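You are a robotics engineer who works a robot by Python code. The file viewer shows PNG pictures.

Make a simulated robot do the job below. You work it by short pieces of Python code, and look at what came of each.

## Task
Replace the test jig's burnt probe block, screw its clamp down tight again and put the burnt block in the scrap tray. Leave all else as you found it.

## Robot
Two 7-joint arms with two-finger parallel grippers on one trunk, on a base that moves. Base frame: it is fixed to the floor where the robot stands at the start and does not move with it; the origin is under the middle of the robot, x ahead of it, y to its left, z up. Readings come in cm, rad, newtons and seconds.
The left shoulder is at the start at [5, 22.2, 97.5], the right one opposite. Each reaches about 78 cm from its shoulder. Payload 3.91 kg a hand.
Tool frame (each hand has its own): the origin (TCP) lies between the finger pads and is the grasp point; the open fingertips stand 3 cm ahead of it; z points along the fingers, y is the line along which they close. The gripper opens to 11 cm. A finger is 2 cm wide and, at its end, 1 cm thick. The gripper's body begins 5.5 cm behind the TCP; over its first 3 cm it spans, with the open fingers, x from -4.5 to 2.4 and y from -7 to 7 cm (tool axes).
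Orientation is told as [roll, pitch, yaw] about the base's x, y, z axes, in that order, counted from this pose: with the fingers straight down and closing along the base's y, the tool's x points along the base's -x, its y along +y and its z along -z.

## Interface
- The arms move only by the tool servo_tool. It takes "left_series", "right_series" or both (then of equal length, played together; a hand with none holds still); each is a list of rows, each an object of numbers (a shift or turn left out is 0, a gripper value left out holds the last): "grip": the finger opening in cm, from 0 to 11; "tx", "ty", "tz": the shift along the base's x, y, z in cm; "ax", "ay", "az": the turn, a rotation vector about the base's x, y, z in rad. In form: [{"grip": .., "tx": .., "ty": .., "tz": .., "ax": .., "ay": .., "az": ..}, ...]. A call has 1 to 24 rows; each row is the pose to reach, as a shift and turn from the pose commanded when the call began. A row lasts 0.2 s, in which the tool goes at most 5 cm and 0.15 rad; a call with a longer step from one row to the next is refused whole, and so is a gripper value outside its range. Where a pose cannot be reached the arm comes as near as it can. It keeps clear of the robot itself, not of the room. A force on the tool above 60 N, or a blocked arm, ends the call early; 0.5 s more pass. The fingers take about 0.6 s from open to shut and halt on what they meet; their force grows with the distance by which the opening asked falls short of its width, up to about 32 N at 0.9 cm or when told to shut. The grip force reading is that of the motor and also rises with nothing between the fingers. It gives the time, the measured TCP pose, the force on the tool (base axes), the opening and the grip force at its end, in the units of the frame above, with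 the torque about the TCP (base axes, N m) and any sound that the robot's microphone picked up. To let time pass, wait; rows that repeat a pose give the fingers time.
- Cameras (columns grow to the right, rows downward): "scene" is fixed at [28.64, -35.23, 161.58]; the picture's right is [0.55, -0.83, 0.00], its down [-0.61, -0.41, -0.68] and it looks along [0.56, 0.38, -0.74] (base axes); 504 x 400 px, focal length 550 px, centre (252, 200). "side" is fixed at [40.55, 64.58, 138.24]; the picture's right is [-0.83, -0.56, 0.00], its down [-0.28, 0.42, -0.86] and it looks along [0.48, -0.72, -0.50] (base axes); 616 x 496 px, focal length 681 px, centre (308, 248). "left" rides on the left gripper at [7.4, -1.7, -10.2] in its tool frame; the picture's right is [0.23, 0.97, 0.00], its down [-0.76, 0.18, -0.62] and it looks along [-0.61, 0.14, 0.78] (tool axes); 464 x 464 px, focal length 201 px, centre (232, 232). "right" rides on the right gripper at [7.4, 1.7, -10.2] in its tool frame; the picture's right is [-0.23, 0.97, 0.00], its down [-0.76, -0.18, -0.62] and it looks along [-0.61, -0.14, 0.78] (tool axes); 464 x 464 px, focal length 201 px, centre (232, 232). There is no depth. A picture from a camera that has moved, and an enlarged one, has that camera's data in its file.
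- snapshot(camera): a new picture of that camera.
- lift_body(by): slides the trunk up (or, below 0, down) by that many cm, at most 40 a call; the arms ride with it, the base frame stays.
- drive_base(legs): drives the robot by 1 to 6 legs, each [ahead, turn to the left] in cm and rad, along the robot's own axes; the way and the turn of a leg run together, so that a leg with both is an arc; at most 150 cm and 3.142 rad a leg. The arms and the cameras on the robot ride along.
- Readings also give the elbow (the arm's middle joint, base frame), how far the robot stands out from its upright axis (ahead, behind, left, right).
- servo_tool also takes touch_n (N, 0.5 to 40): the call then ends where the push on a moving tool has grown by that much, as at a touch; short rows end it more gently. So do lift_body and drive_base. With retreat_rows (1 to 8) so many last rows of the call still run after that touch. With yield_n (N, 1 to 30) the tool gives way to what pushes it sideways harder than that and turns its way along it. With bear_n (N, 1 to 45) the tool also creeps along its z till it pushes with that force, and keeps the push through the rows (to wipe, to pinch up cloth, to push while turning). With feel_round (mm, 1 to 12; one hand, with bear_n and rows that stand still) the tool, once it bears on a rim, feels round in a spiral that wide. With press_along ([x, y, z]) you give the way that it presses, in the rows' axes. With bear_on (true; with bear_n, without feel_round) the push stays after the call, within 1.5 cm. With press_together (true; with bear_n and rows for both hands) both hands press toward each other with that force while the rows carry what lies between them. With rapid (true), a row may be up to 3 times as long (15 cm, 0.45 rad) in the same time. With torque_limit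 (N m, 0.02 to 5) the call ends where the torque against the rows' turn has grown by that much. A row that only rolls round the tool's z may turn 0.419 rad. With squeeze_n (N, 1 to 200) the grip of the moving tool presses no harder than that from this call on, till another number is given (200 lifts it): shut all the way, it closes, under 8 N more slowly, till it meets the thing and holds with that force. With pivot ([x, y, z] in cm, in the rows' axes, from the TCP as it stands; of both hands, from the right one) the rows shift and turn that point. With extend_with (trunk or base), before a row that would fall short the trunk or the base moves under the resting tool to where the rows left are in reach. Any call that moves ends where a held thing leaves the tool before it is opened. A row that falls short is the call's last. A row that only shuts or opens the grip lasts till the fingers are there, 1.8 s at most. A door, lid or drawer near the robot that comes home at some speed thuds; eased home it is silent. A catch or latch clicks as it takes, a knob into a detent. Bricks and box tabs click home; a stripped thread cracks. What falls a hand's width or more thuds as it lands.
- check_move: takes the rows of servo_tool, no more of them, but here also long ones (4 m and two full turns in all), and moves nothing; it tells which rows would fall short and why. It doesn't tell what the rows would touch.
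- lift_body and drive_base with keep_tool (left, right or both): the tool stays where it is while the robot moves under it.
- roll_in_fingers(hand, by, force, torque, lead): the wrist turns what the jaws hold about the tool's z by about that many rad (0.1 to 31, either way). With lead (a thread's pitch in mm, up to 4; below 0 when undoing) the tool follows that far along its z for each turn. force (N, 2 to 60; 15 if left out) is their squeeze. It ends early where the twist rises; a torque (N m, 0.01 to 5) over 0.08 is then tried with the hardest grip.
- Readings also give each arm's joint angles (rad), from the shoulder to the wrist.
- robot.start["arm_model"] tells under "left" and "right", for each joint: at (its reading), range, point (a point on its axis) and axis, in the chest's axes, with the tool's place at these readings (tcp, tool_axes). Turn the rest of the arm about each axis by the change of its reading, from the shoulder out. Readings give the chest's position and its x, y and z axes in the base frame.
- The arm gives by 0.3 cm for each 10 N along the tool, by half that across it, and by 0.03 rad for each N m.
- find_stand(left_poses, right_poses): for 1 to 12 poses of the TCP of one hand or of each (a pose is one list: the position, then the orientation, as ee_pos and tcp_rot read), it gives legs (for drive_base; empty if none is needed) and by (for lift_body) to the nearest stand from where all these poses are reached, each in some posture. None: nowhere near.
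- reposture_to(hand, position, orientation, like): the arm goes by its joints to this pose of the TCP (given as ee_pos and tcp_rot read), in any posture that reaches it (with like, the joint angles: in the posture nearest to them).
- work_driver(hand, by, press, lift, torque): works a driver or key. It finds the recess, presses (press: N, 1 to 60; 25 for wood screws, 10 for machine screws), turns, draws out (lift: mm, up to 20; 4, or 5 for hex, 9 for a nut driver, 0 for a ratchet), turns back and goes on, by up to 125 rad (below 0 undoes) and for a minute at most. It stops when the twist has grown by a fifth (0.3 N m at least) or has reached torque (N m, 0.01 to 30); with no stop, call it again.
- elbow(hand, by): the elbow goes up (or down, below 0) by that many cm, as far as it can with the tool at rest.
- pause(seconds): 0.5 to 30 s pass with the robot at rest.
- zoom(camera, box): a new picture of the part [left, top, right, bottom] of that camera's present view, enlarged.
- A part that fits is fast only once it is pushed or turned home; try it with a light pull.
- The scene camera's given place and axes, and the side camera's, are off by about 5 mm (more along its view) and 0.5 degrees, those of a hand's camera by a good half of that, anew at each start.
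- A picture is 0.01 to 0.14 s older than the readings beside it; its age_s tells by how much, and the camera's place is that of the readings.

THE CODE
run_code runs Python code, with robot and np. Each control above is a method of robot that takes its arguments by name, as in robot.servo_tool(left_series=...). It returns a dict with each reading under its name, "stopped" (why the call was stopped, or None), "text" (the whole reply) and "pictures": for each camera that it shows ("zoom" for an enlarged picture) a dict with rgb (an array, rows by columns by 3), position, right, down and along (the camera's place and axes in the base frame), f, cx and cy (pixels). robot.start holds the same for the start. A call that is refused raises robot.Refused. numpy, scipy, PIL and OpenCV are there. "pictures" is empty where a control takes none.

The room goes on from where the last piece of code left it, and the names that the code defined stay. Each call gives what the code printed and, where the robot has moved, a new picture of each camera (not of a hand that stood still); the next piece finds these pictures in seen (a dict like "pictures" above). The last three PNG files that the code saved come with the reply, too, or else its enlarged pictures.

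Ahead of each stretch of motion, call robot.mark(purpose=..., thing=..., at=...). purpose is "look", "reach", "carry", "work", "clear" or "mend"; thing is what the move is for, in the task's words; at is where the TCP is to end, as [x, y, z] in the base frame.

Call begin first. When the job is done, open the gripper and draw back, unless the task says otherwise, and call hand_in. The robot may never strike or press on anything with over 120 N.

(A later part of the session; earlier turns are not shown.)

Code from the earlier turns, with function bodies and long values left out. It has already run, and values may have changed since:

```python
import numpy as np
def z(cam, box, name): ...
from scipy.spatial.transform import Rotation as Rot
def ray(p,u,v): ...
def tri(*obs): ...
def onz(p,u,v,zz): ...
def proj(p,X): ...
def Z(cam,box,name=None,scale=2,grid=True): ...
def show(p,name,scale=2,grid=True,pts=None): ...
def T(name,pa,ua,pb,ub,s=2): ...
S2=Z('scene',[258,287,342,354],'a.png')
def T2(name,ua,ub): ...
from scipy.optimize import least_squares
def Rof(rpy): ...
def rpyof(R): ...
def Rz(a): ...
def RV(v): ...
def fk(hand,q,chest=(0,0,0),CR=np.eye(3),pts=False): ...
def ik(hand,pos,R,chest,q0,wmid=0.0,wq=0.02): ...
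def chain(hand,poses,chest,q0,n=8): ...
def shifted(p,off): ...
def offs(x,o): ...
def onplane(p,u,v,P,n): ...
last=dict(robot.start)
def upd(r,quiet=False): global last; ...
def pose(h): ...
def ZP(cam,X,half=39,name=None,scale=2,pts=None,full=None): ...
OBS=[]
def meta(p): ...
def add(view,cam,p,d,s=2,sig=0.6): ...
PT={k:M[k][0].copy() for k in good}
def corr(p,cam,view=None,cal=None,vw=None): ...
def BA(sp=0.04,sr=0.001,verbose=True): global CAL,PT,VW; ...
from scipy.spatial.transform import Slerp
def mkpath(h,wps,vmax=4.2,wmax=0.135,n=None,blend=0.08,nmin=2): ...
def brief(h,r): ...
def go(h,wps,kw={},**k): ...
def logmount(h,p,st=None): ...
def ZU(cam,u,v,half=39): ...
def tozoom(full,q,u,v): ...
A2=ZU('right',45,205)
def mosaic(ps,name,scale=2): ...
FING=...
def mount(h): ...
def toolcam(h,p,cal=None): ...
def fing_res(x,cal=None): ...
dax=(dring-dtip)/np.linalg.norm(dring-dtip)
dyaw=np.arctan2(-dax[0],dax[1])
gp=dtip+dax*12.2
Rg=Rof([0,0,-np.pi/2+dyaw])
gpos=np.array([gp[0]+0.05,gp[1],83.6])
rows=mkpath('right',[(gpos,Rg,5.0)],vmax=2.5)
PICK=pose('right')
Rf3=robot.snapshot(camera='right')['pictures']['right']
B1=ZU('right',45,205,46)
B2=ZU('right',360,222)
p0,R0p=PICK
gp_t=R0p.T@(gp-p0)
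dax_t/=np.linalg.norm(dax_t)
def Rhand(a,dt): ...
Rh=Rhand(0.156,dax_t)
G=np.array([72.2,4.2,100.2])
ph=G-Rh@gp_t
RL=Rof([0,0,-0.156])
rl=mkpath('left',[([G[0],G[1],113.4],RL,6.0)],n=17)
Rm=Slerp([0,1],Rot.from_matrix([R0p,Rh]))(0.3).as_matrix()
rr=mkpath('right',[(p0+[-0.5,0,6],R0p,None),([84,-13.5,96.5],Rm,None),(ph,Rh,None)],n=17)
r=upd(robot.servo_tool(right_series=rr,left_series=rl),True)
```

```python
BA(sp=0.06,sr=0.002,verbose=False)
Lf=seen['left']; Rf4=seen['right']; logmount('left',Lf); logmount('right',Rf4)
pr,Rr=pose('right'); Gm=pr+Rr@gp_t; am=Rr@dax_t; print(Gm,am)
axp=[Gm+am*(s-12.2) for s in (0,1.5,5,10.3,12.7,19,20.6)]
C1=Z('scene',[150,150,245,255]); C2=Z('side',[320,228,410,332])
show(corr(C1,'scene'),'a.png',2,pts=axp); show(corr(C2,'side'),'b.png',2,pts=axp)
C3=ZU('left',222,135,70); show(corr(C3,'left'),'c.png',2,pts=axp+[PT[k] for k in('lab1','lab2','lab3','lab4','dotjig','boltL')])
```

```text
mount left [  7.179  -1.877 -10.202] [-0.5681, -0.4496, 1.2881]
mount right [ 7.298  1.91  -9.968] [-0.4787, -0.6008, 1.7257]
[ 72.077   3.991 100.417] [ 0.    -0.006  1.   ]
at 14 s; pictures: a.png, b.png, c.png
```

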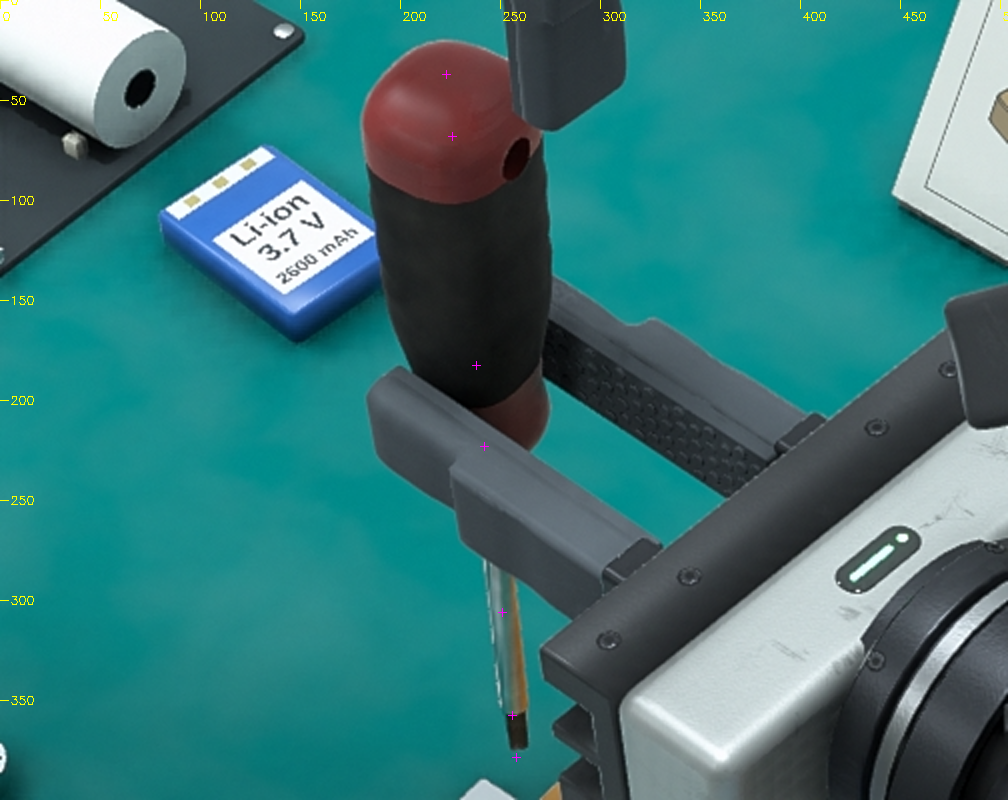

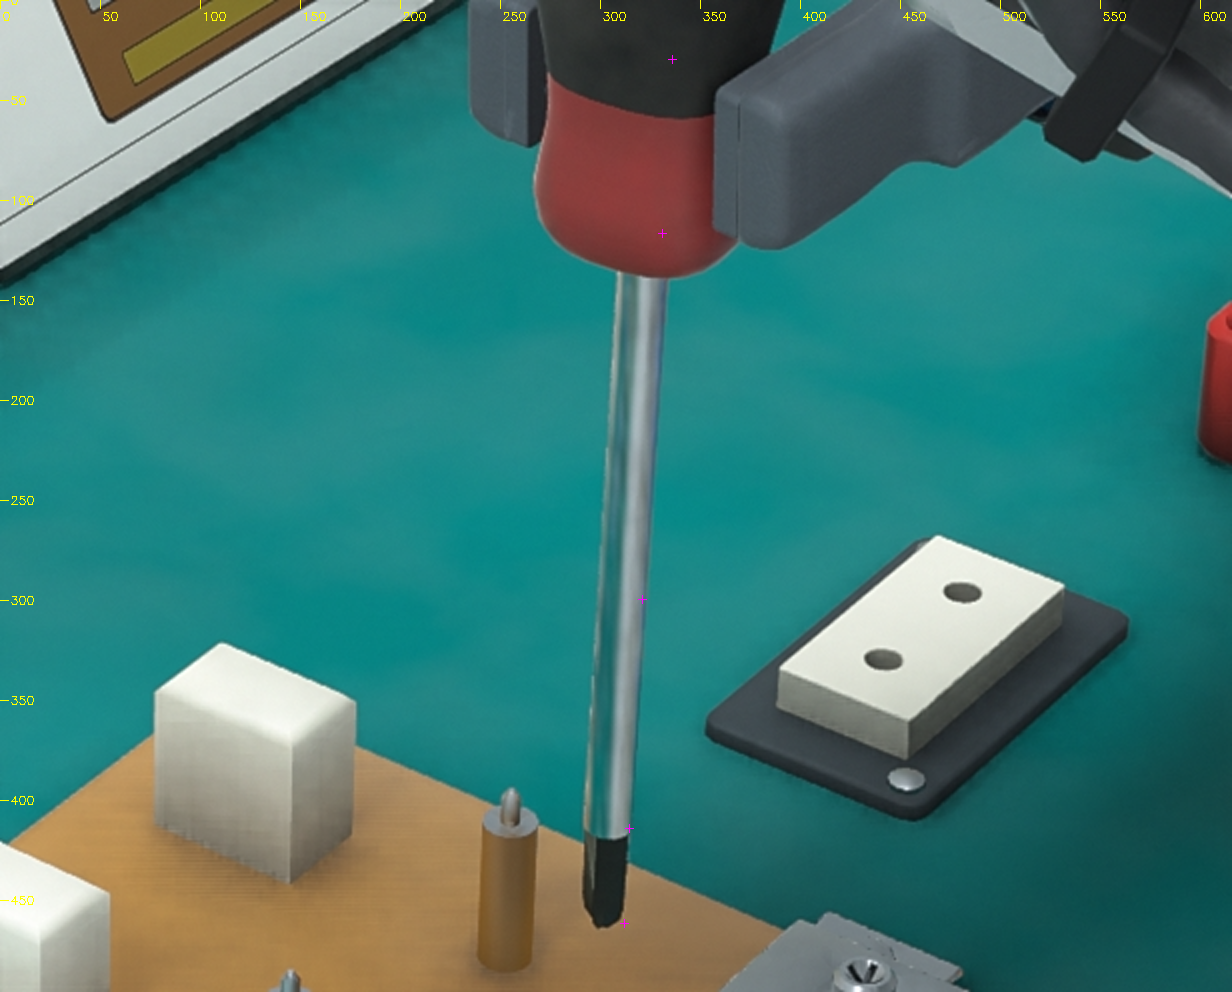

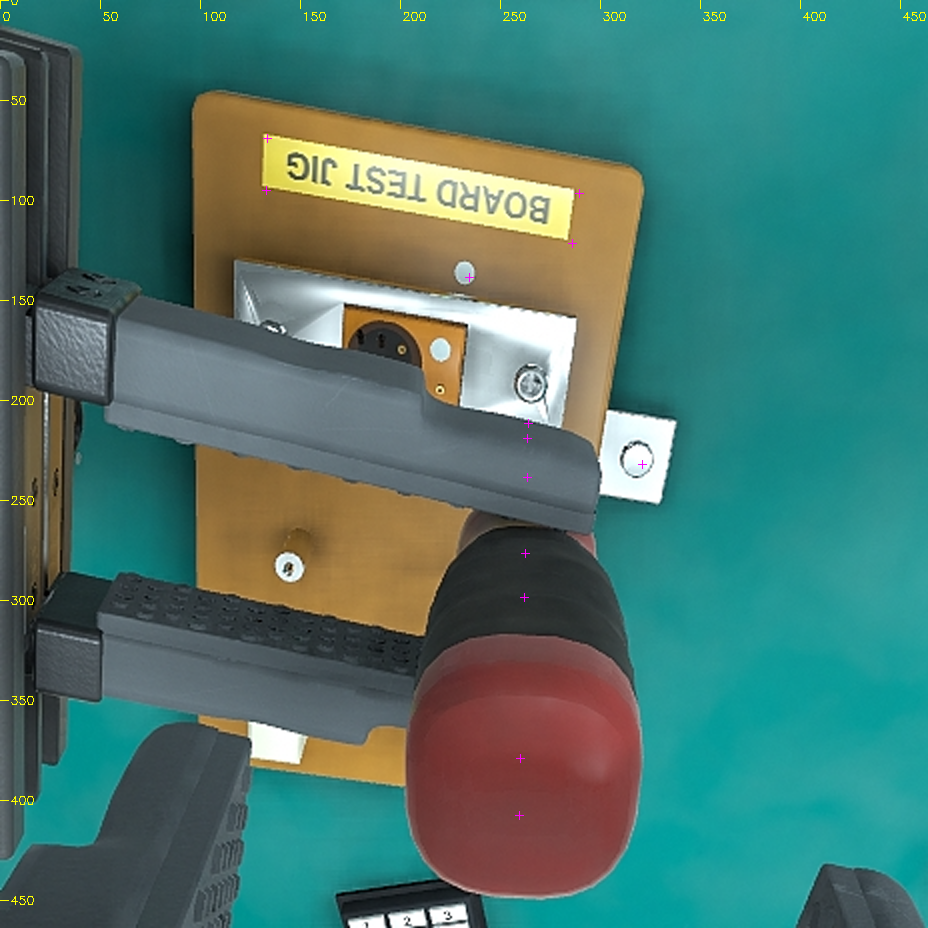

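```python
add('L2','left',C3,dict(lab4=(263.5,133.5),lab3=(262.5,185),lab1=(574.5,188.5),lab2=(567,239.5),dotjig=(464,272.5),dotblock=(440.5,349),pinR=(289,567),boltL=(637,460),cl_NR=(233.5,260),cl_NL=(576.5,318)),sig=0.7)
E1=ZU('right',305,205); E2=Z('side',[120,380,223,463]); E3=ZU('left',305,200); E4=Z('scene',[130,148,214,215])
mosaic([E1,E3],'a.png',1.5); show(E2,'b.png',1.5); show(E4,'c.png',1.5)
```

```text
at 14 s; pictures: a.png, b.png, c.png
```

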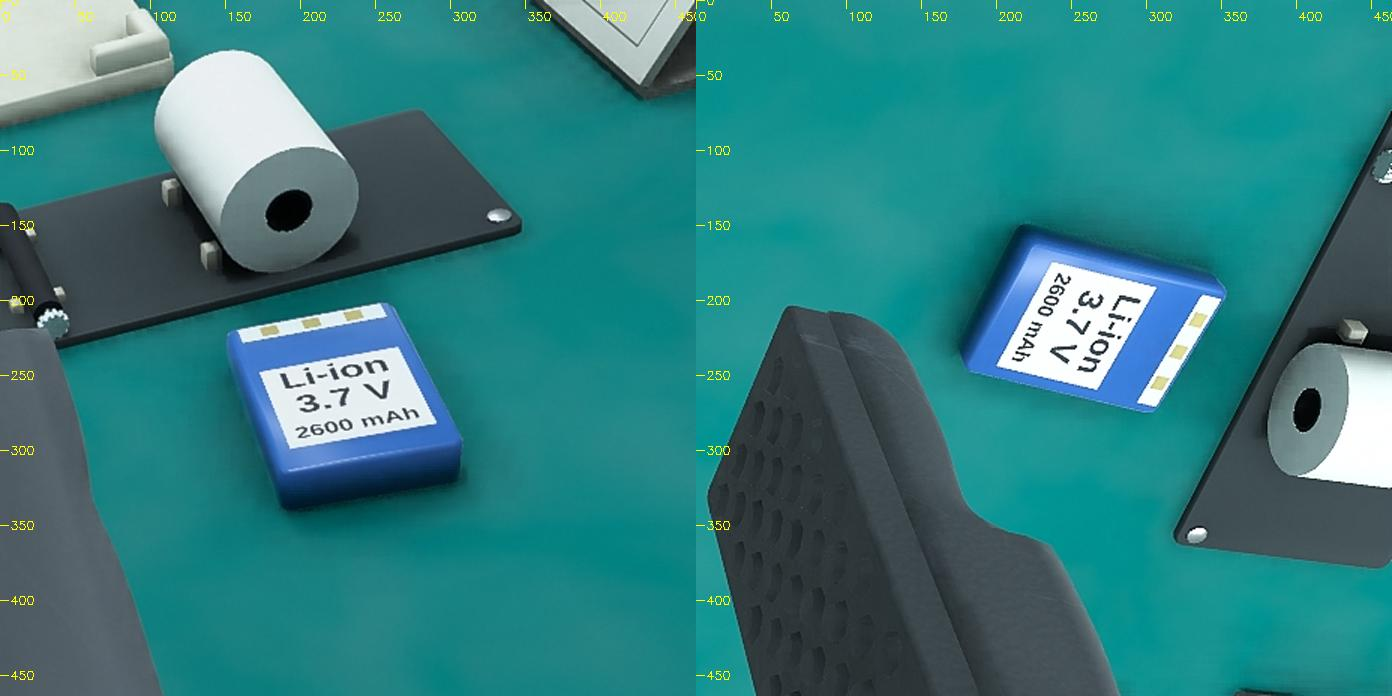

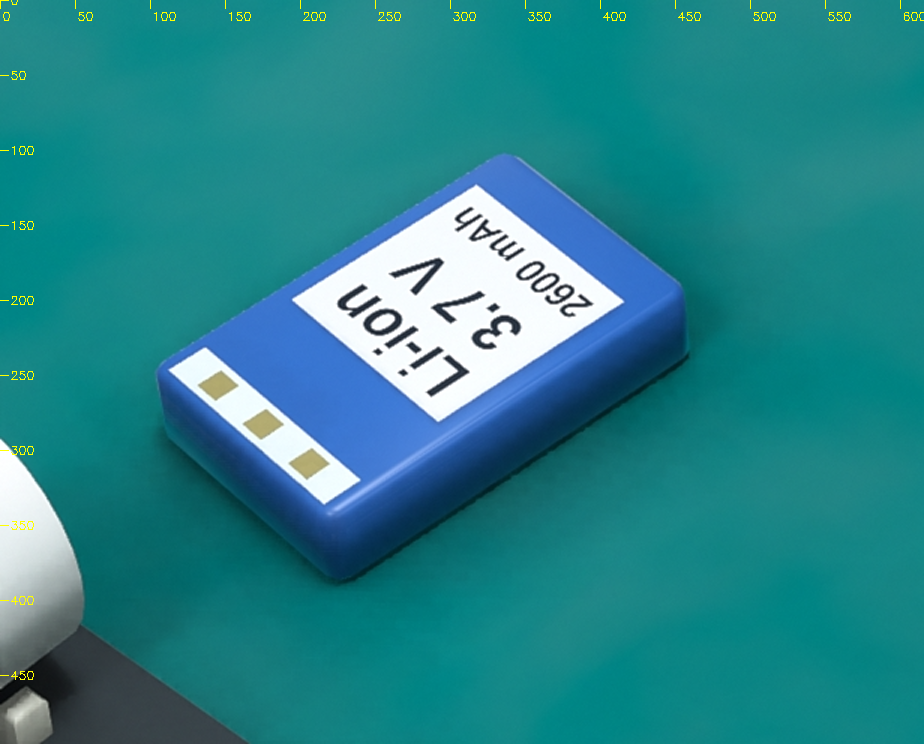

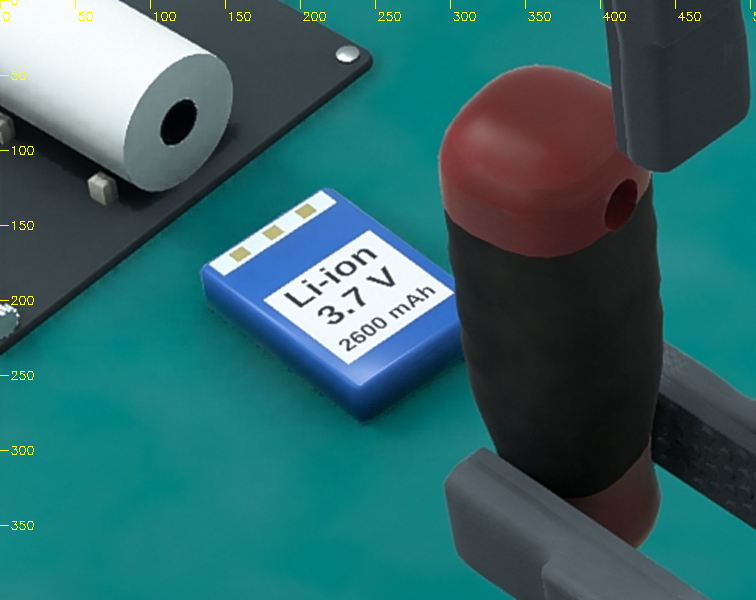

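```python
add('R4','right',E1,dict(bTL=(260,371),bTR=(398,346.5),bBL=(291,448.5),bBR=(436.5,423),roll=(289,210.5),pad2=(311,322)),s=1.5,sig=0.8)
add('L2','left',E3,{k:(u-696,v) for k,(u,v) in dict(bTL=(1156.5,287),bTR=(1099,389.5),bBL=(1052,262.5),bBR=(996,366),roll=(1307,410),pad2=(1178.5,351.5)).items()},s=1.5,sig=0.8)
add('D','side',E2,dict(bTL=(438,422),bTR=(292,299.5),bBL=(625,301),bBR=(476,184.5),pad2=(263,424)),s=1.5,sig=0.8)
add('S','scene',E4,dict(bTL=(263.5,299),bTR=(371,230),bBL=(349,364.5),roll=(178,122),pad2=(272.5,232.5)),s=1.5,sig=0.8)
def initpts():
    for k in {o[3] for o in OBS}-set(PT):
        PT[k]=tri(*[(corr(o[2],o[1],o[0]),o[4],o[5]) for o in OBS if o[3]==k])[0]
# the hole in the handle, as held now
E5=ZU('right',197,97,42)
add('R4','right',E5,dict(d_hole2=(235.5,238.5)),s=1,sig=3); add('S','scene',E4,dict(d_hole2=(621,206)),s=1.5,sig=1.5)
initpts(); BA(sp=0.06,sr=0.002)
c1=corr(C1,'scene'); c2=corr(C2,'side'); c3=corr(C3,'left','L2')
tipm,e=tri((c1,519/2,749/2),(c2,603/2,928/2)); print('tip',tipm,e)
print('black',tri((c1,516/2,710/2),(c2,607/2,828/2)))
def plane(p,a,b):
    o,d1=ray(p,*a); _,d2=ray(p,*b); n=np.cross(d1,d2); return o,n/np.linalg.norm(n)
def lineat(pl1,pl2,zz):
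    A=np.array([pl1[1],pl2[1],[0,0,1]]); return np.linalg.solve(A,[pl1[0]@pl1[1],pl2[0]@pl2[1],zz])
p1=plane(c1,(516/2,710/2),(456/2,160/2)); p2=plane(c2,(607/2,828/2),(641/2,280/2))
for zz in(88,100,105,108): print(lineat(p1,p2,zz))
print('top seen by left',onz(c3,524/2,785/2,107.9),'left tcp',pose('left')[0])
show(E5,'a.png',1)
```

```text
rms 0.36796864705120036 outliers []
scene [-0.012 -0.66   0.268] [ 7.116  3.36  -0.674] sd [0.184 0.21  0.171] [2.    1.876 1.712]
side [ 0.089 -0.245 -0.153] [0.821 2.647 1.367] sd [0.201 0.182 0.217] [1.712 1.769 1.895]
left [-0.028  0.081  0.351] [-4.556  8.656  0.514] sd [0.125 0.128 0.119] [2.974 2.546 2.276]
right [0.145 0.044 0.002] [-1.172  3.118  1.178] sd [0.095 0.083 0.087] [2.04  1.747 1.884]
L1 [ 0.005 -0.012 -0.024] [ 0.518 -0.12   0.129]
L2 [0.01  0.011 0.019] [ 0.823 -0.712  0.697]
R1 [-0.01   0.02   0.015] [ 0.948 -0.374  0.281]
R2 [ 0.006  0.054 -0.073] [ 0.542  0.39  -0.244]
R3 [-0.007 -0.076  0.044] [-0.508 -0.621 -0.064]
R4 [-0.011 -0.007 -0.001] [-0.183 -0.202  0.494]
screwL [72.246  4.294 83.36 ] [0.08  0.083 0.097]
screwR [71.759 -2.679 83.368] [0.077 0.077 0.098]
holeL [ 76.575 -12.796  81.087] [0.078 0.069 0.099]
holeR [ 76.409 -15.185  81.084] [0.077 0.069 0.1  ]
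dotjig [70.007  2.357 81.612] [0.079 0.082 0.096]
nb_dot [ 67.539 -14.465  81.796] [0.075 0.072 0.104]
nb_bNL [ 66.43  -13.709  80.073] [0.078 0.077 0.109]
d_hole [ 90.507 -12.157  83.146] [0.091 0.071 0.097]
d_tip [ 87.306 -30.872  80.586] [0.101 0.094 0.124]
tip [72.327  4.212 88.155] [0.018, 0.018]
black (array([72.334,  4.145, 89.654]), [0.032, 0.032])
[72.357  4.188 88.   ]
[ 72.268   4.12  100.   ]
[ 72.232   4.091 105.   ]
[ 72.209   4.074 108.   ]
top seen by left [ 72.204   4.05  107.9  ] left tcp [ 72.01   4.17 113.38]
at 14 s; pictures: a.png
```

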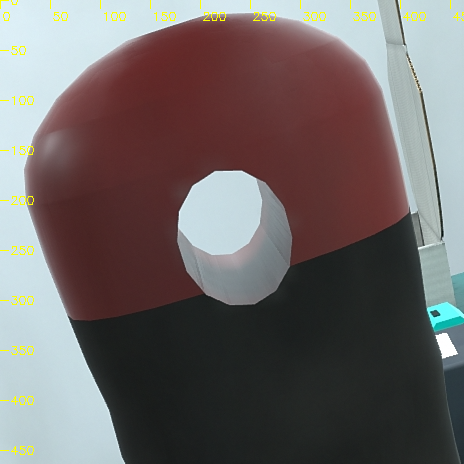

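```python
robot.mark(purpose='reach',thing='screwdriver',at=[72.2,4.1,105.3])
r=go('left',[([72.19,4.14,105.3],Rof([0.004,-0.005,-0.156]),4.8)],vmax=2.5)
brief('right',r)
Lg=robot.snapshot(camera='left')['pictures']['left']; logmount('left',Lg)
if r['stopped'] is None and abs(r['left_ee_pos'][2]-105.3)<0.3 and abs(r['left_ee_pos'][0]-72.2)<0.2:
    r=upd(robot.servo_tool(left_series=[{'grip':0}]),True); brief('left',r); brief('right',r)
    HAND=(pose('left'),pose('right'))
```

```text
left pos [72.26, 4.29, 105.39] rot [0.005, -0.006, -0.156] F [-0.1, -0.6, -0.2] T [0.02, 0.0, -0.02] gap 4.76 gf 0.1 q [1.873, 0.38, -1.557, 1.66, 1.854, -1.67, 1.143] | stopped: None t 15.9
   >> left joints allow a turn about the tool's z of: [4.189, -1.92]
right pos [71.74, 1.79, 100.58] rot [-0.023, 1.512, -1.751] F [0.1, -0.9, -0.3] T [-0.01, 0.01, -0.01] gap 2.7 gf 32.3 q [0.956, 0.768, -1.203, 1.972, -0.859, 0.347, -1.133] | stopped: None t 15.9
   >> left joints allow a turn about the tool's z of: [4.189, -1.92]
mount left [  7.314  -1.777 -10.223] [-0.5665, -0.4514, 1.2862]
left pos [72.31, 4.18, 105.41] rot [0.002, -0.006, -0.157] F [-1.1, -0.4, -0.4] T [-0.04, -0.02, -0.03] gap 2.87 gf 31.3 q [1.873, 0.377, -1.553, 1.656, 1.855, -1.672, 1.141] | stopped: None t 16.9
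   >> left joints allow a turn about the tool's z of: [4.189, -1.92]
right pos [71.74, 1.85, 100.58] rot [-0.061, 1.511, -1.788] F [1.0, 1.0, 0.4] T [-0.04, 0.09, 0.05] gap 2.7 gf 32.4 q [0.958, 0.766, -1.204, 1.97, -0.859, 0.347, -1.131] | stopped: None t 16.9
   >> left joints allow a turn about the tool's z of: [4.189, -1.92]
at 17 s; pictures: scene, left, side
```

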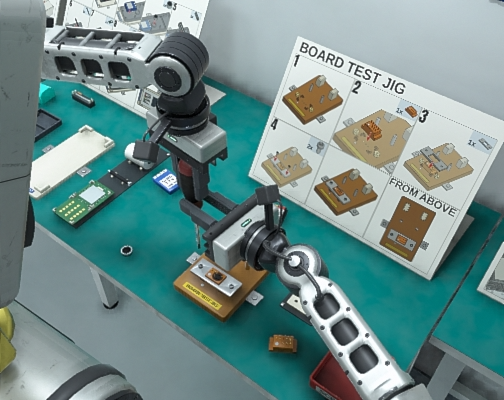

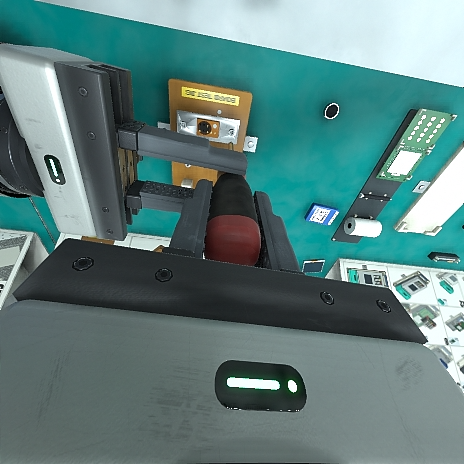

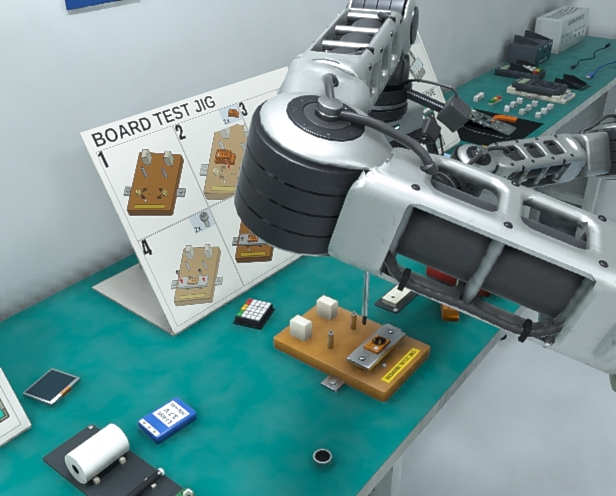

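```python
pr,Rr=pose('right')
JY=np.arctan2(-(PT['screwL']-PT['screwR'])[0],(PT['screwL']-PT['screwR'])[1]); print('jig yaw',JY)
RJ=Rof([0,0,-np.pi/2+JY]); WAIT=np.array([72,-26,95.])
robot.mark(purpose='clear',thing='screwdriver',at=WAIT.tolist())
last['right_finger_gap']=5.0
rows=[{'grip':4.5},{'grip':5.0}]+mkpath('right',[(pr-Rr[:,2]*7,Rr,5.0),(WAIT,RJ,2.4)],blend=0.15)
print(len(rows),robot.check_move(right_series=rows)['text'])
r=upd(robot.servo_tool(right_series=rows),True); brief('right',r); brief('left',r)
pl,Rl=pose('left'); tp=pl+Rl[:,2]*17.25
def look3(X,names=('a.png','b.png','c.png'),pts=None,cams=('scene','side','left')):
    out=[]
    for cam,nm in zip(cams,names):
        full=corr(robot.snapshot(camera=cam)['pictures'][cam],cam)
        q=ZP(cam,X,{'scene':33,'side':41}.get(cam,39),full=full); out.append(q); show(corr(q,cam),nm,2,pts=pts)
    return out
V=look3((tp+PT['screwL'])/2,pts=[tp,PT['screwL']])
```

```text
jig yaw -0.0697170208740532
17 every row is in reach
right pos [72.15, -25.86, 94.87] rot [-0.004, 0.004, -1.638] F [-0.4, 0.0, -0.7] T [-0.02, -0.01, -0.04] gap 2.37 gf 0.0 q [1.557, 1.025, -1.508, 1.906, -1.555, 1.621, -0.625] | stopped: None t 20.9
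   >> right joints allow a turn about the tool's z of: [3.491, -2.269]
left pos [72.33, 4.21, 105.38] rot [0.003, -0.006, -0.156] F [0.2, 0.0, 0.1] T [0.02, 0.03, 0.01] gap 2.87 gf 31.7 q [1.885, 0.377, -1.573, 1.656, 1.868, -1.66, 1.138] | stopped: None t 20.9
   >> right joints allow a turn about the tool's z of: [3.491, -2.269]
at 21 s; pictures: scene, right, side, a.png, b.png, c.png
```

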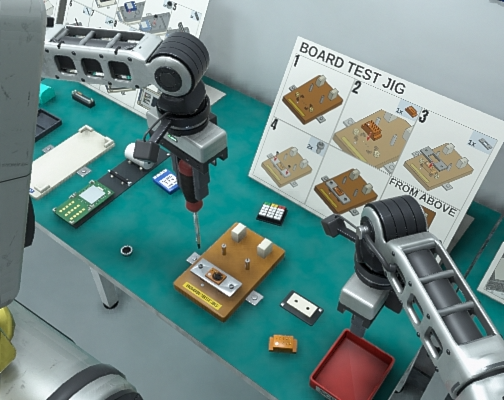

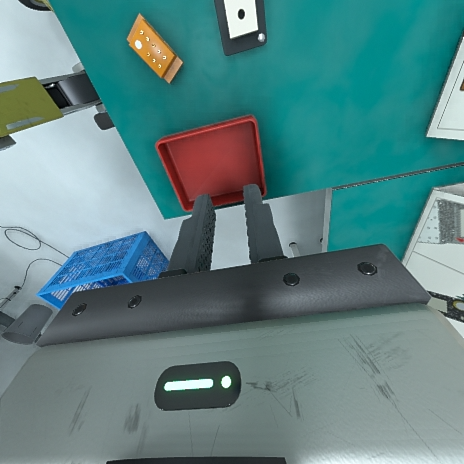

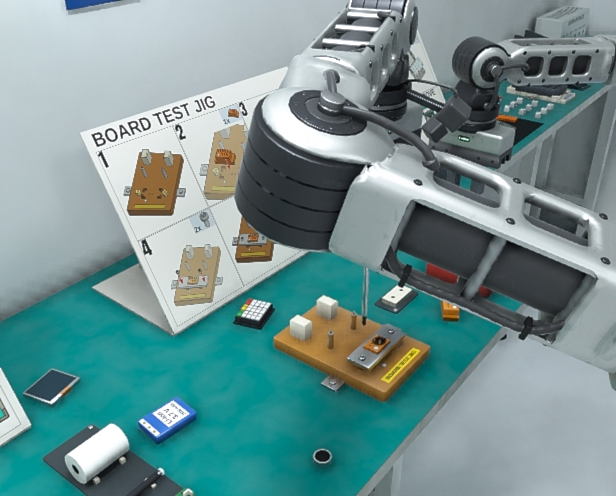

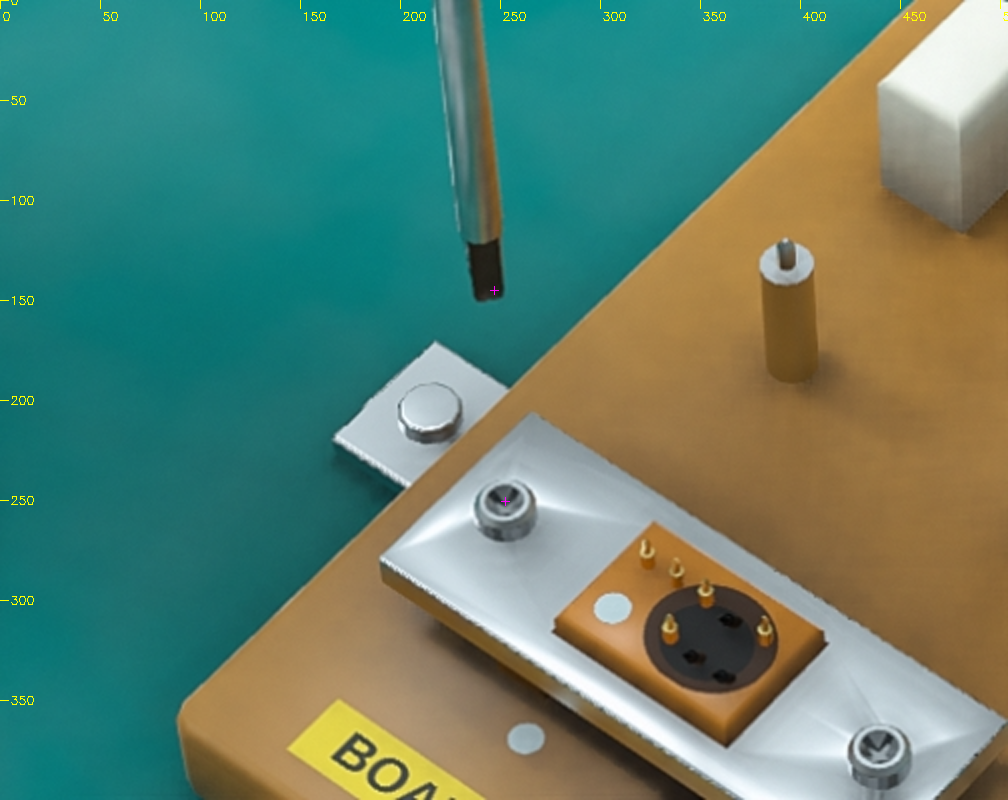

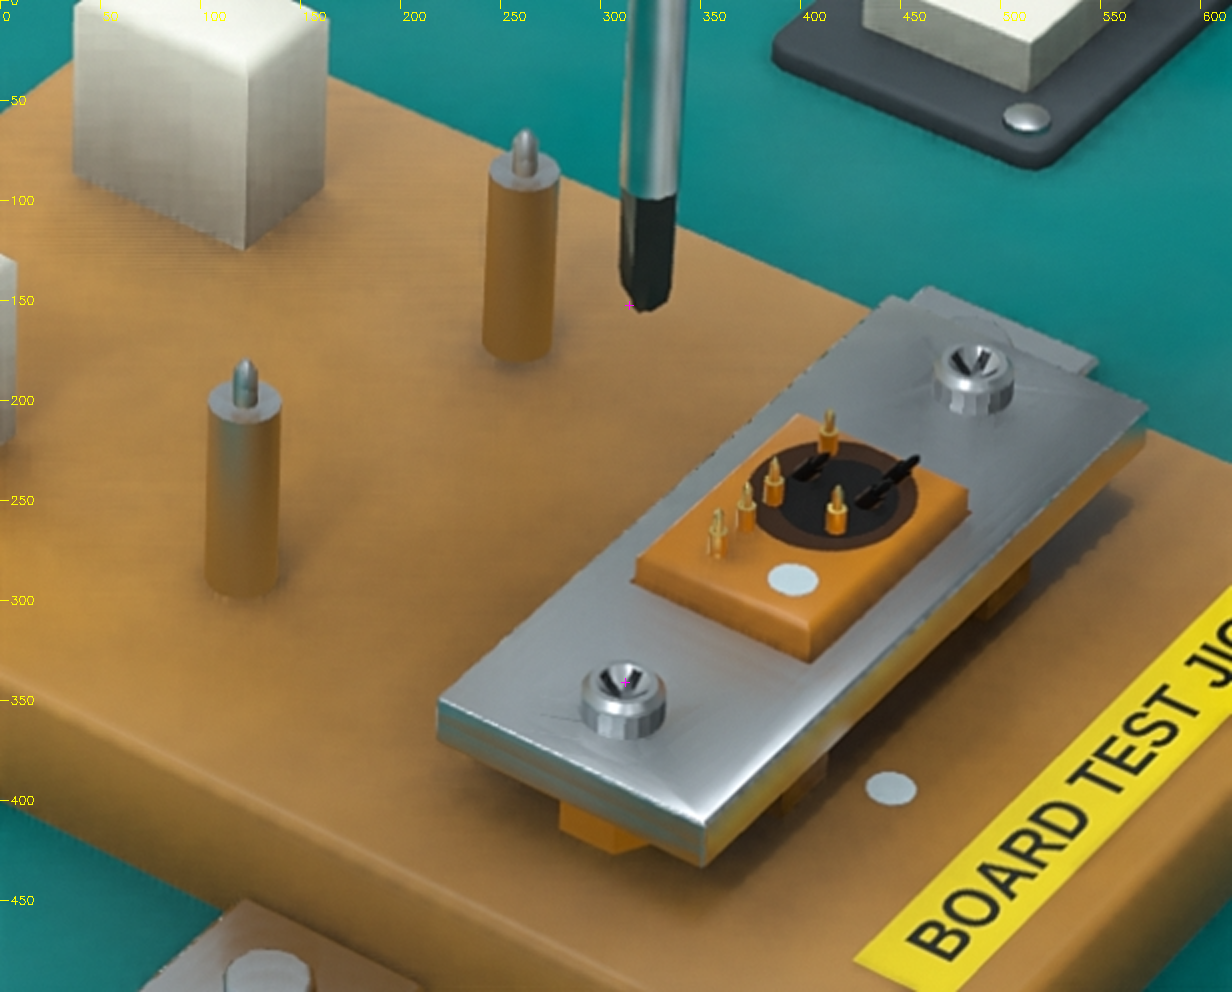

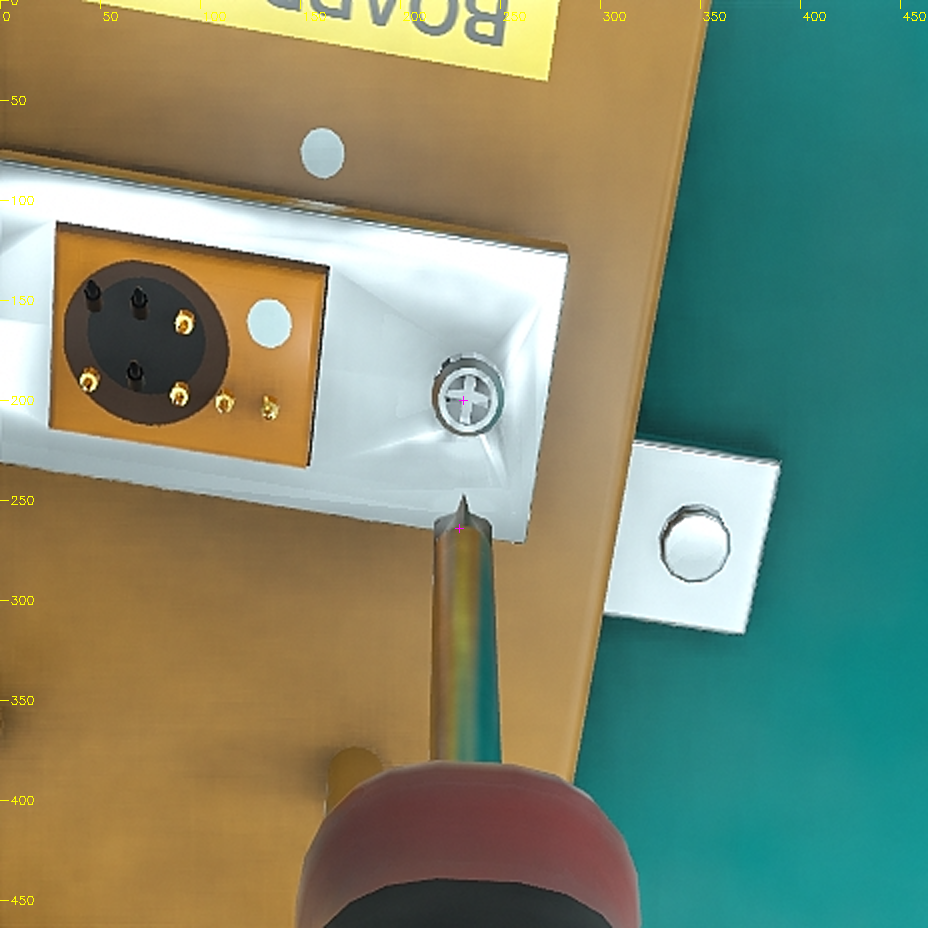

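```python
logmount('left',V[2])
add('L3','left',V[2],dict(lab2=(548,80),dotjig=(322.5,152.5),dotblock=(269.5,323),screwL=(467,400),boltL=(695.5,546),cl_NL=(568,254),cl_FL=(525,543)),sig=0.8)
Rf5=robot.snapshot(camera='right')['pictures']['right']; logmount('right',Rf5)
G1=ZU('right',154,48,42); G2=ZU('right',243,30); G3=ZU('right',228,205)
show(G1,'a.png'); show(G2,'b.png'); show(G3,'c.png')
```

```text
mount left [  7.383  -1.808 -10.29 ] [-0.5684, -0.448, 1.2862]
mount right [  7.531   1.801 -10.047] [-0.4777, -0.6034, 1.7223]
at 21 s; pictures: a.png, b.png, c.png
```

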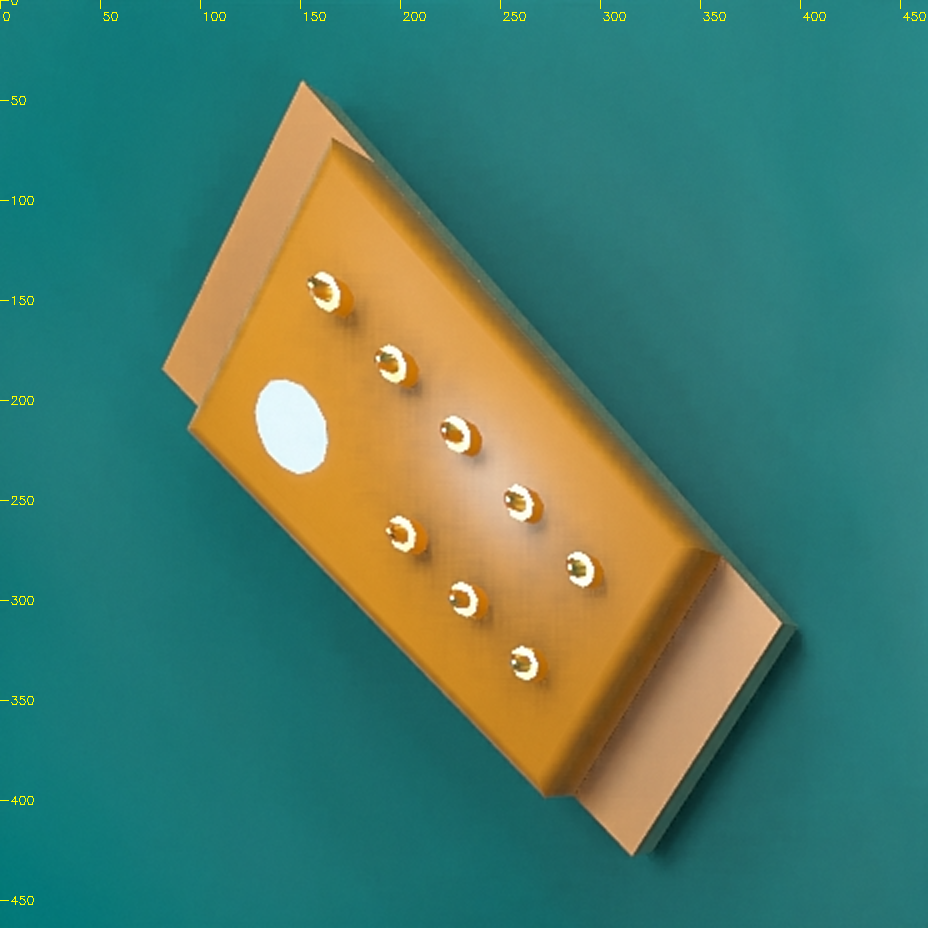

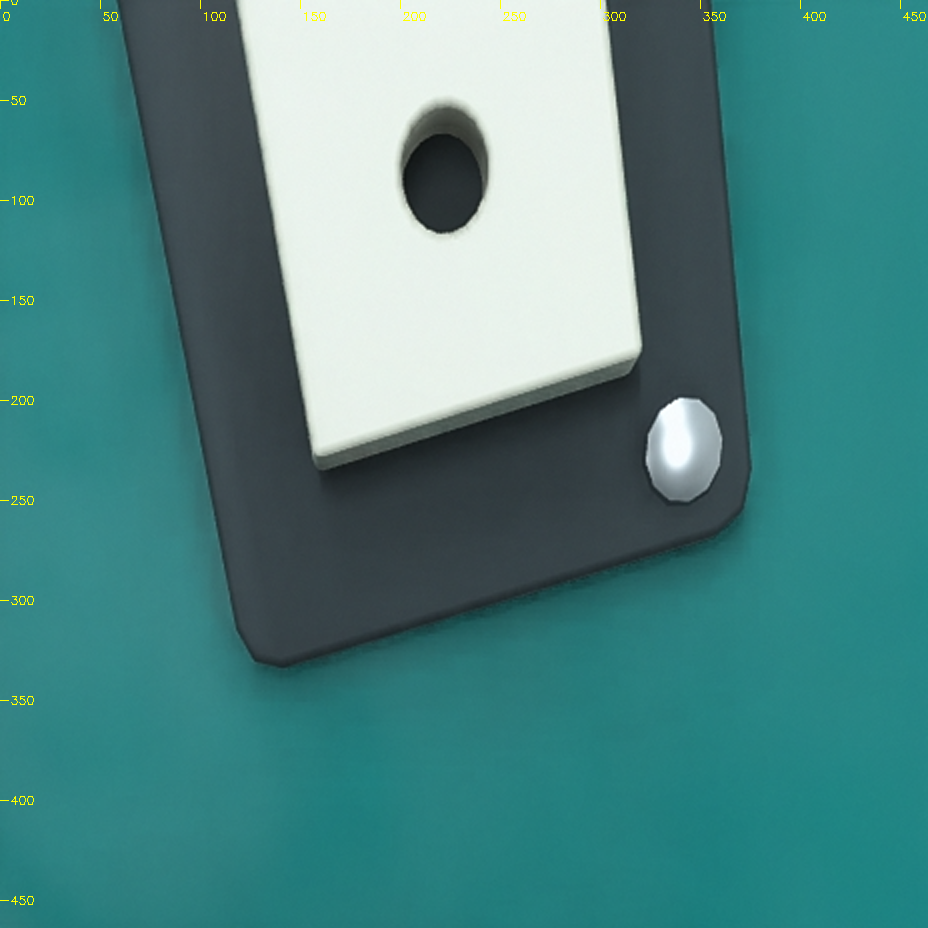

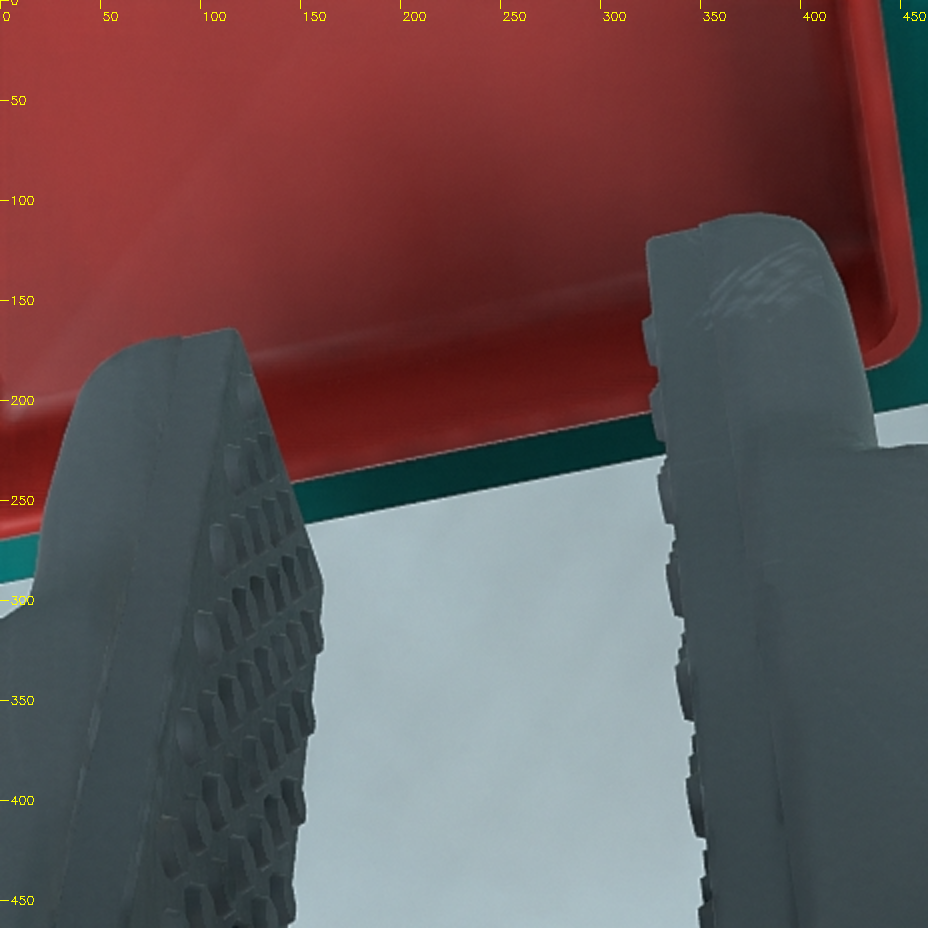

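```python
add('R5','right',G1,dict(nb_dot=(291.5,426.5),nb_sFL=(303,79),nb_sNL=(162,369),nb_sFR=(783,623),nb_sNR=(632,857),nb_NL=(187,428)),sig=1.0)
add('R5','right',G2,dict(holeR=(444,168),h_NR=(312,459),h_FR=(642,349)),sig=1.0)
add('S','scene',S2,dict(nb_sFR=(467,627),nb_sNR=(461,776)),sig=1.0)
add('R2','right',A2,dict(nb_sFR=(557,417),nb_sNR=(516,529)),s=1.5,sig=1.0)
FING+=[(meta(G3),(236/2,327/2),(1,-1),2.37),(meta(G3),(324/2,582/2),(-1,-1),2.37),(meta(G3),(646/2,238/2),(1,1),2.37)]
initpts(); BA(sp=0.06,sr=0.002)
s=least_squares(lambda x:np.r_[fing_res(x),x[4]/0.1],[0,0,0,1,0]); print('finger offs',s.x,s.fun.round(1)); FO=s.x
vs=[corr(V[0],'scene'),corr(V[1],'side'),corr(V[2],'left','L3')]
p1=plane(vs[0],(488/2,298/2),(457.5/2,0)); p2=plane(vs[1],(645/2,310/2),(657/2,0)); p3=plane(vs[2],(463/2,520/2),(466/2,760/2))
tipm,e=tri((vs[0],489/2,300/2),(vs[1],644.5/2,312/2)); print('tip',tipm,e,lineat(p1,p2,tipm[2]),lineat(p3,p2,tipm[2]),lineat(p3,p2,100))
pl,Rl=pose('left'); print(pl,Rl.T@(tipm-pl))
```

```text
rms 0.3815023131984222 outliers []
scene [-0.043 -0.667  0.247] [ 7.031  3.683 -0.543] sd [0.177 0.204 0.155] [1.958 1.806 1.604]
side [ 0.09  -0.253 -0.167] [0.796 2.723 1.508] sd [0.193 0.177 0.202] [1.691 1.703 1.761]
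left [-0.038  0.075  0.359] [-4.504  8.085  0.697] sd [0.117 0.117 0.11 ] [2.876 2.439 2.15 ]
right [ 0.148  0.057 -0.014] [-0.784  3.035  1.295] sd [0.091 0.08  0.082] [1.901 1.688 1.746]
L1 [ 0.003 -0.002 -0.017] [ 0.771 -0.014  0.3  ]
L2 [0.005 0.016 0.03 ] [ 1.295 -0.688  0.869]
L3 [ 0.006 -0.015 -0.019] [-0.699 -0.082 -0.403]
R1 [-0.01   0.018  0.014] [ 0.841 -0.445  0.236]
R2 [-0.004  0.048 -0.083] [ 0.276  0.413 -0.182]
R3 [-0.014 -0.083  0.033] [-0.647 -0.487 -0.079]
R4 [-0.012 -0.007 -0.002] [-0.234 -0.157  0.529]
R5 [0.02  0.011 0.018] [ 0.624 -0.293 -0.006]
screwL [72.242  4.292 83.365] [0.078 0.08  0.093]
screwR [71.75  -2.68  83.373] [0.076 0.074 0.094]
holeL [ 76.566 -12.8    81.091] [0.077 0.067 0.095]
holeR [ 76.4   -15.191  81.088] [0.076 0.067 0.096]
dotjig [70.001  2.356 81.617] [0.077 0.079 0.093]
nb_dot [ 67.53  -14.467  81.799] [0.073 0.069 0.098]
nb_bNL [ 66.419 -13.71   80.077] [0.076 0.074 0.104]
d_hole [ 90.501 -12.164  83.15 ] [0.09  0.07  0.094]
d_tip [ 87.297 -30.883  80.587] [0.1   0.091 0.121]
finger offs [0.012 0.011 0.024 0.973 0.087] [-0.2 -0.3  0.1  0.2 -0.2 -0.7  0.2 -2.1  0.7 -0.1  0.1  0.3 -0.5  1.   0.  -0.3 -0.2  2.   0.2  0.2  0.9]
tip [72.271  4.217 88.1  ] [0.007, 0.007] [72.261  4.217 88.1  ] [72.265  4.209 88.1  ] [ 72.401   4.204 100.   ]
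[ 72.33   4.21 105.38] [ 0.163 -0.054 17.28 ]
at 21 s; pictures: none, as the robot has not moved
```

```python
TIP=np.array([0.16,-0.05,17.28])
RL=Rof([0,0,-0.156]); tgt=PT['screwL']+[0,0,0.55]-RL@TIP
robot.mark(purpose='reach',thing='left clamp screw',at=tgt.tolist())
r=go('left',[(tgt,RL,None)],vmax=2.0)
pl,Rl=pose('left')
V=look3(PT['screwL'],pts=[pl+Rl@TIP,PT['screwL']],cams=('scene','side'))
p=Z('scene',[300,130,340,162],'c.png')
```

```text
left pos [72.4, 4.37, 101.15] rot [-0.005, 0.0, -0.157] F [0.1, 0.5, 0.8] T [0.01, -0.03, -0.01] gap 2.87 gf 32.1 q [1.808, 0.393, -1.611, 1.698, 1.798, -1.592, 1.15] | stopped: None t 22.9
   >> left joints allow a turn about the tool's z of: [4.189, -1.92]
at 23 s; pictures: scene, left, side, a.png, b.png, c.png
```

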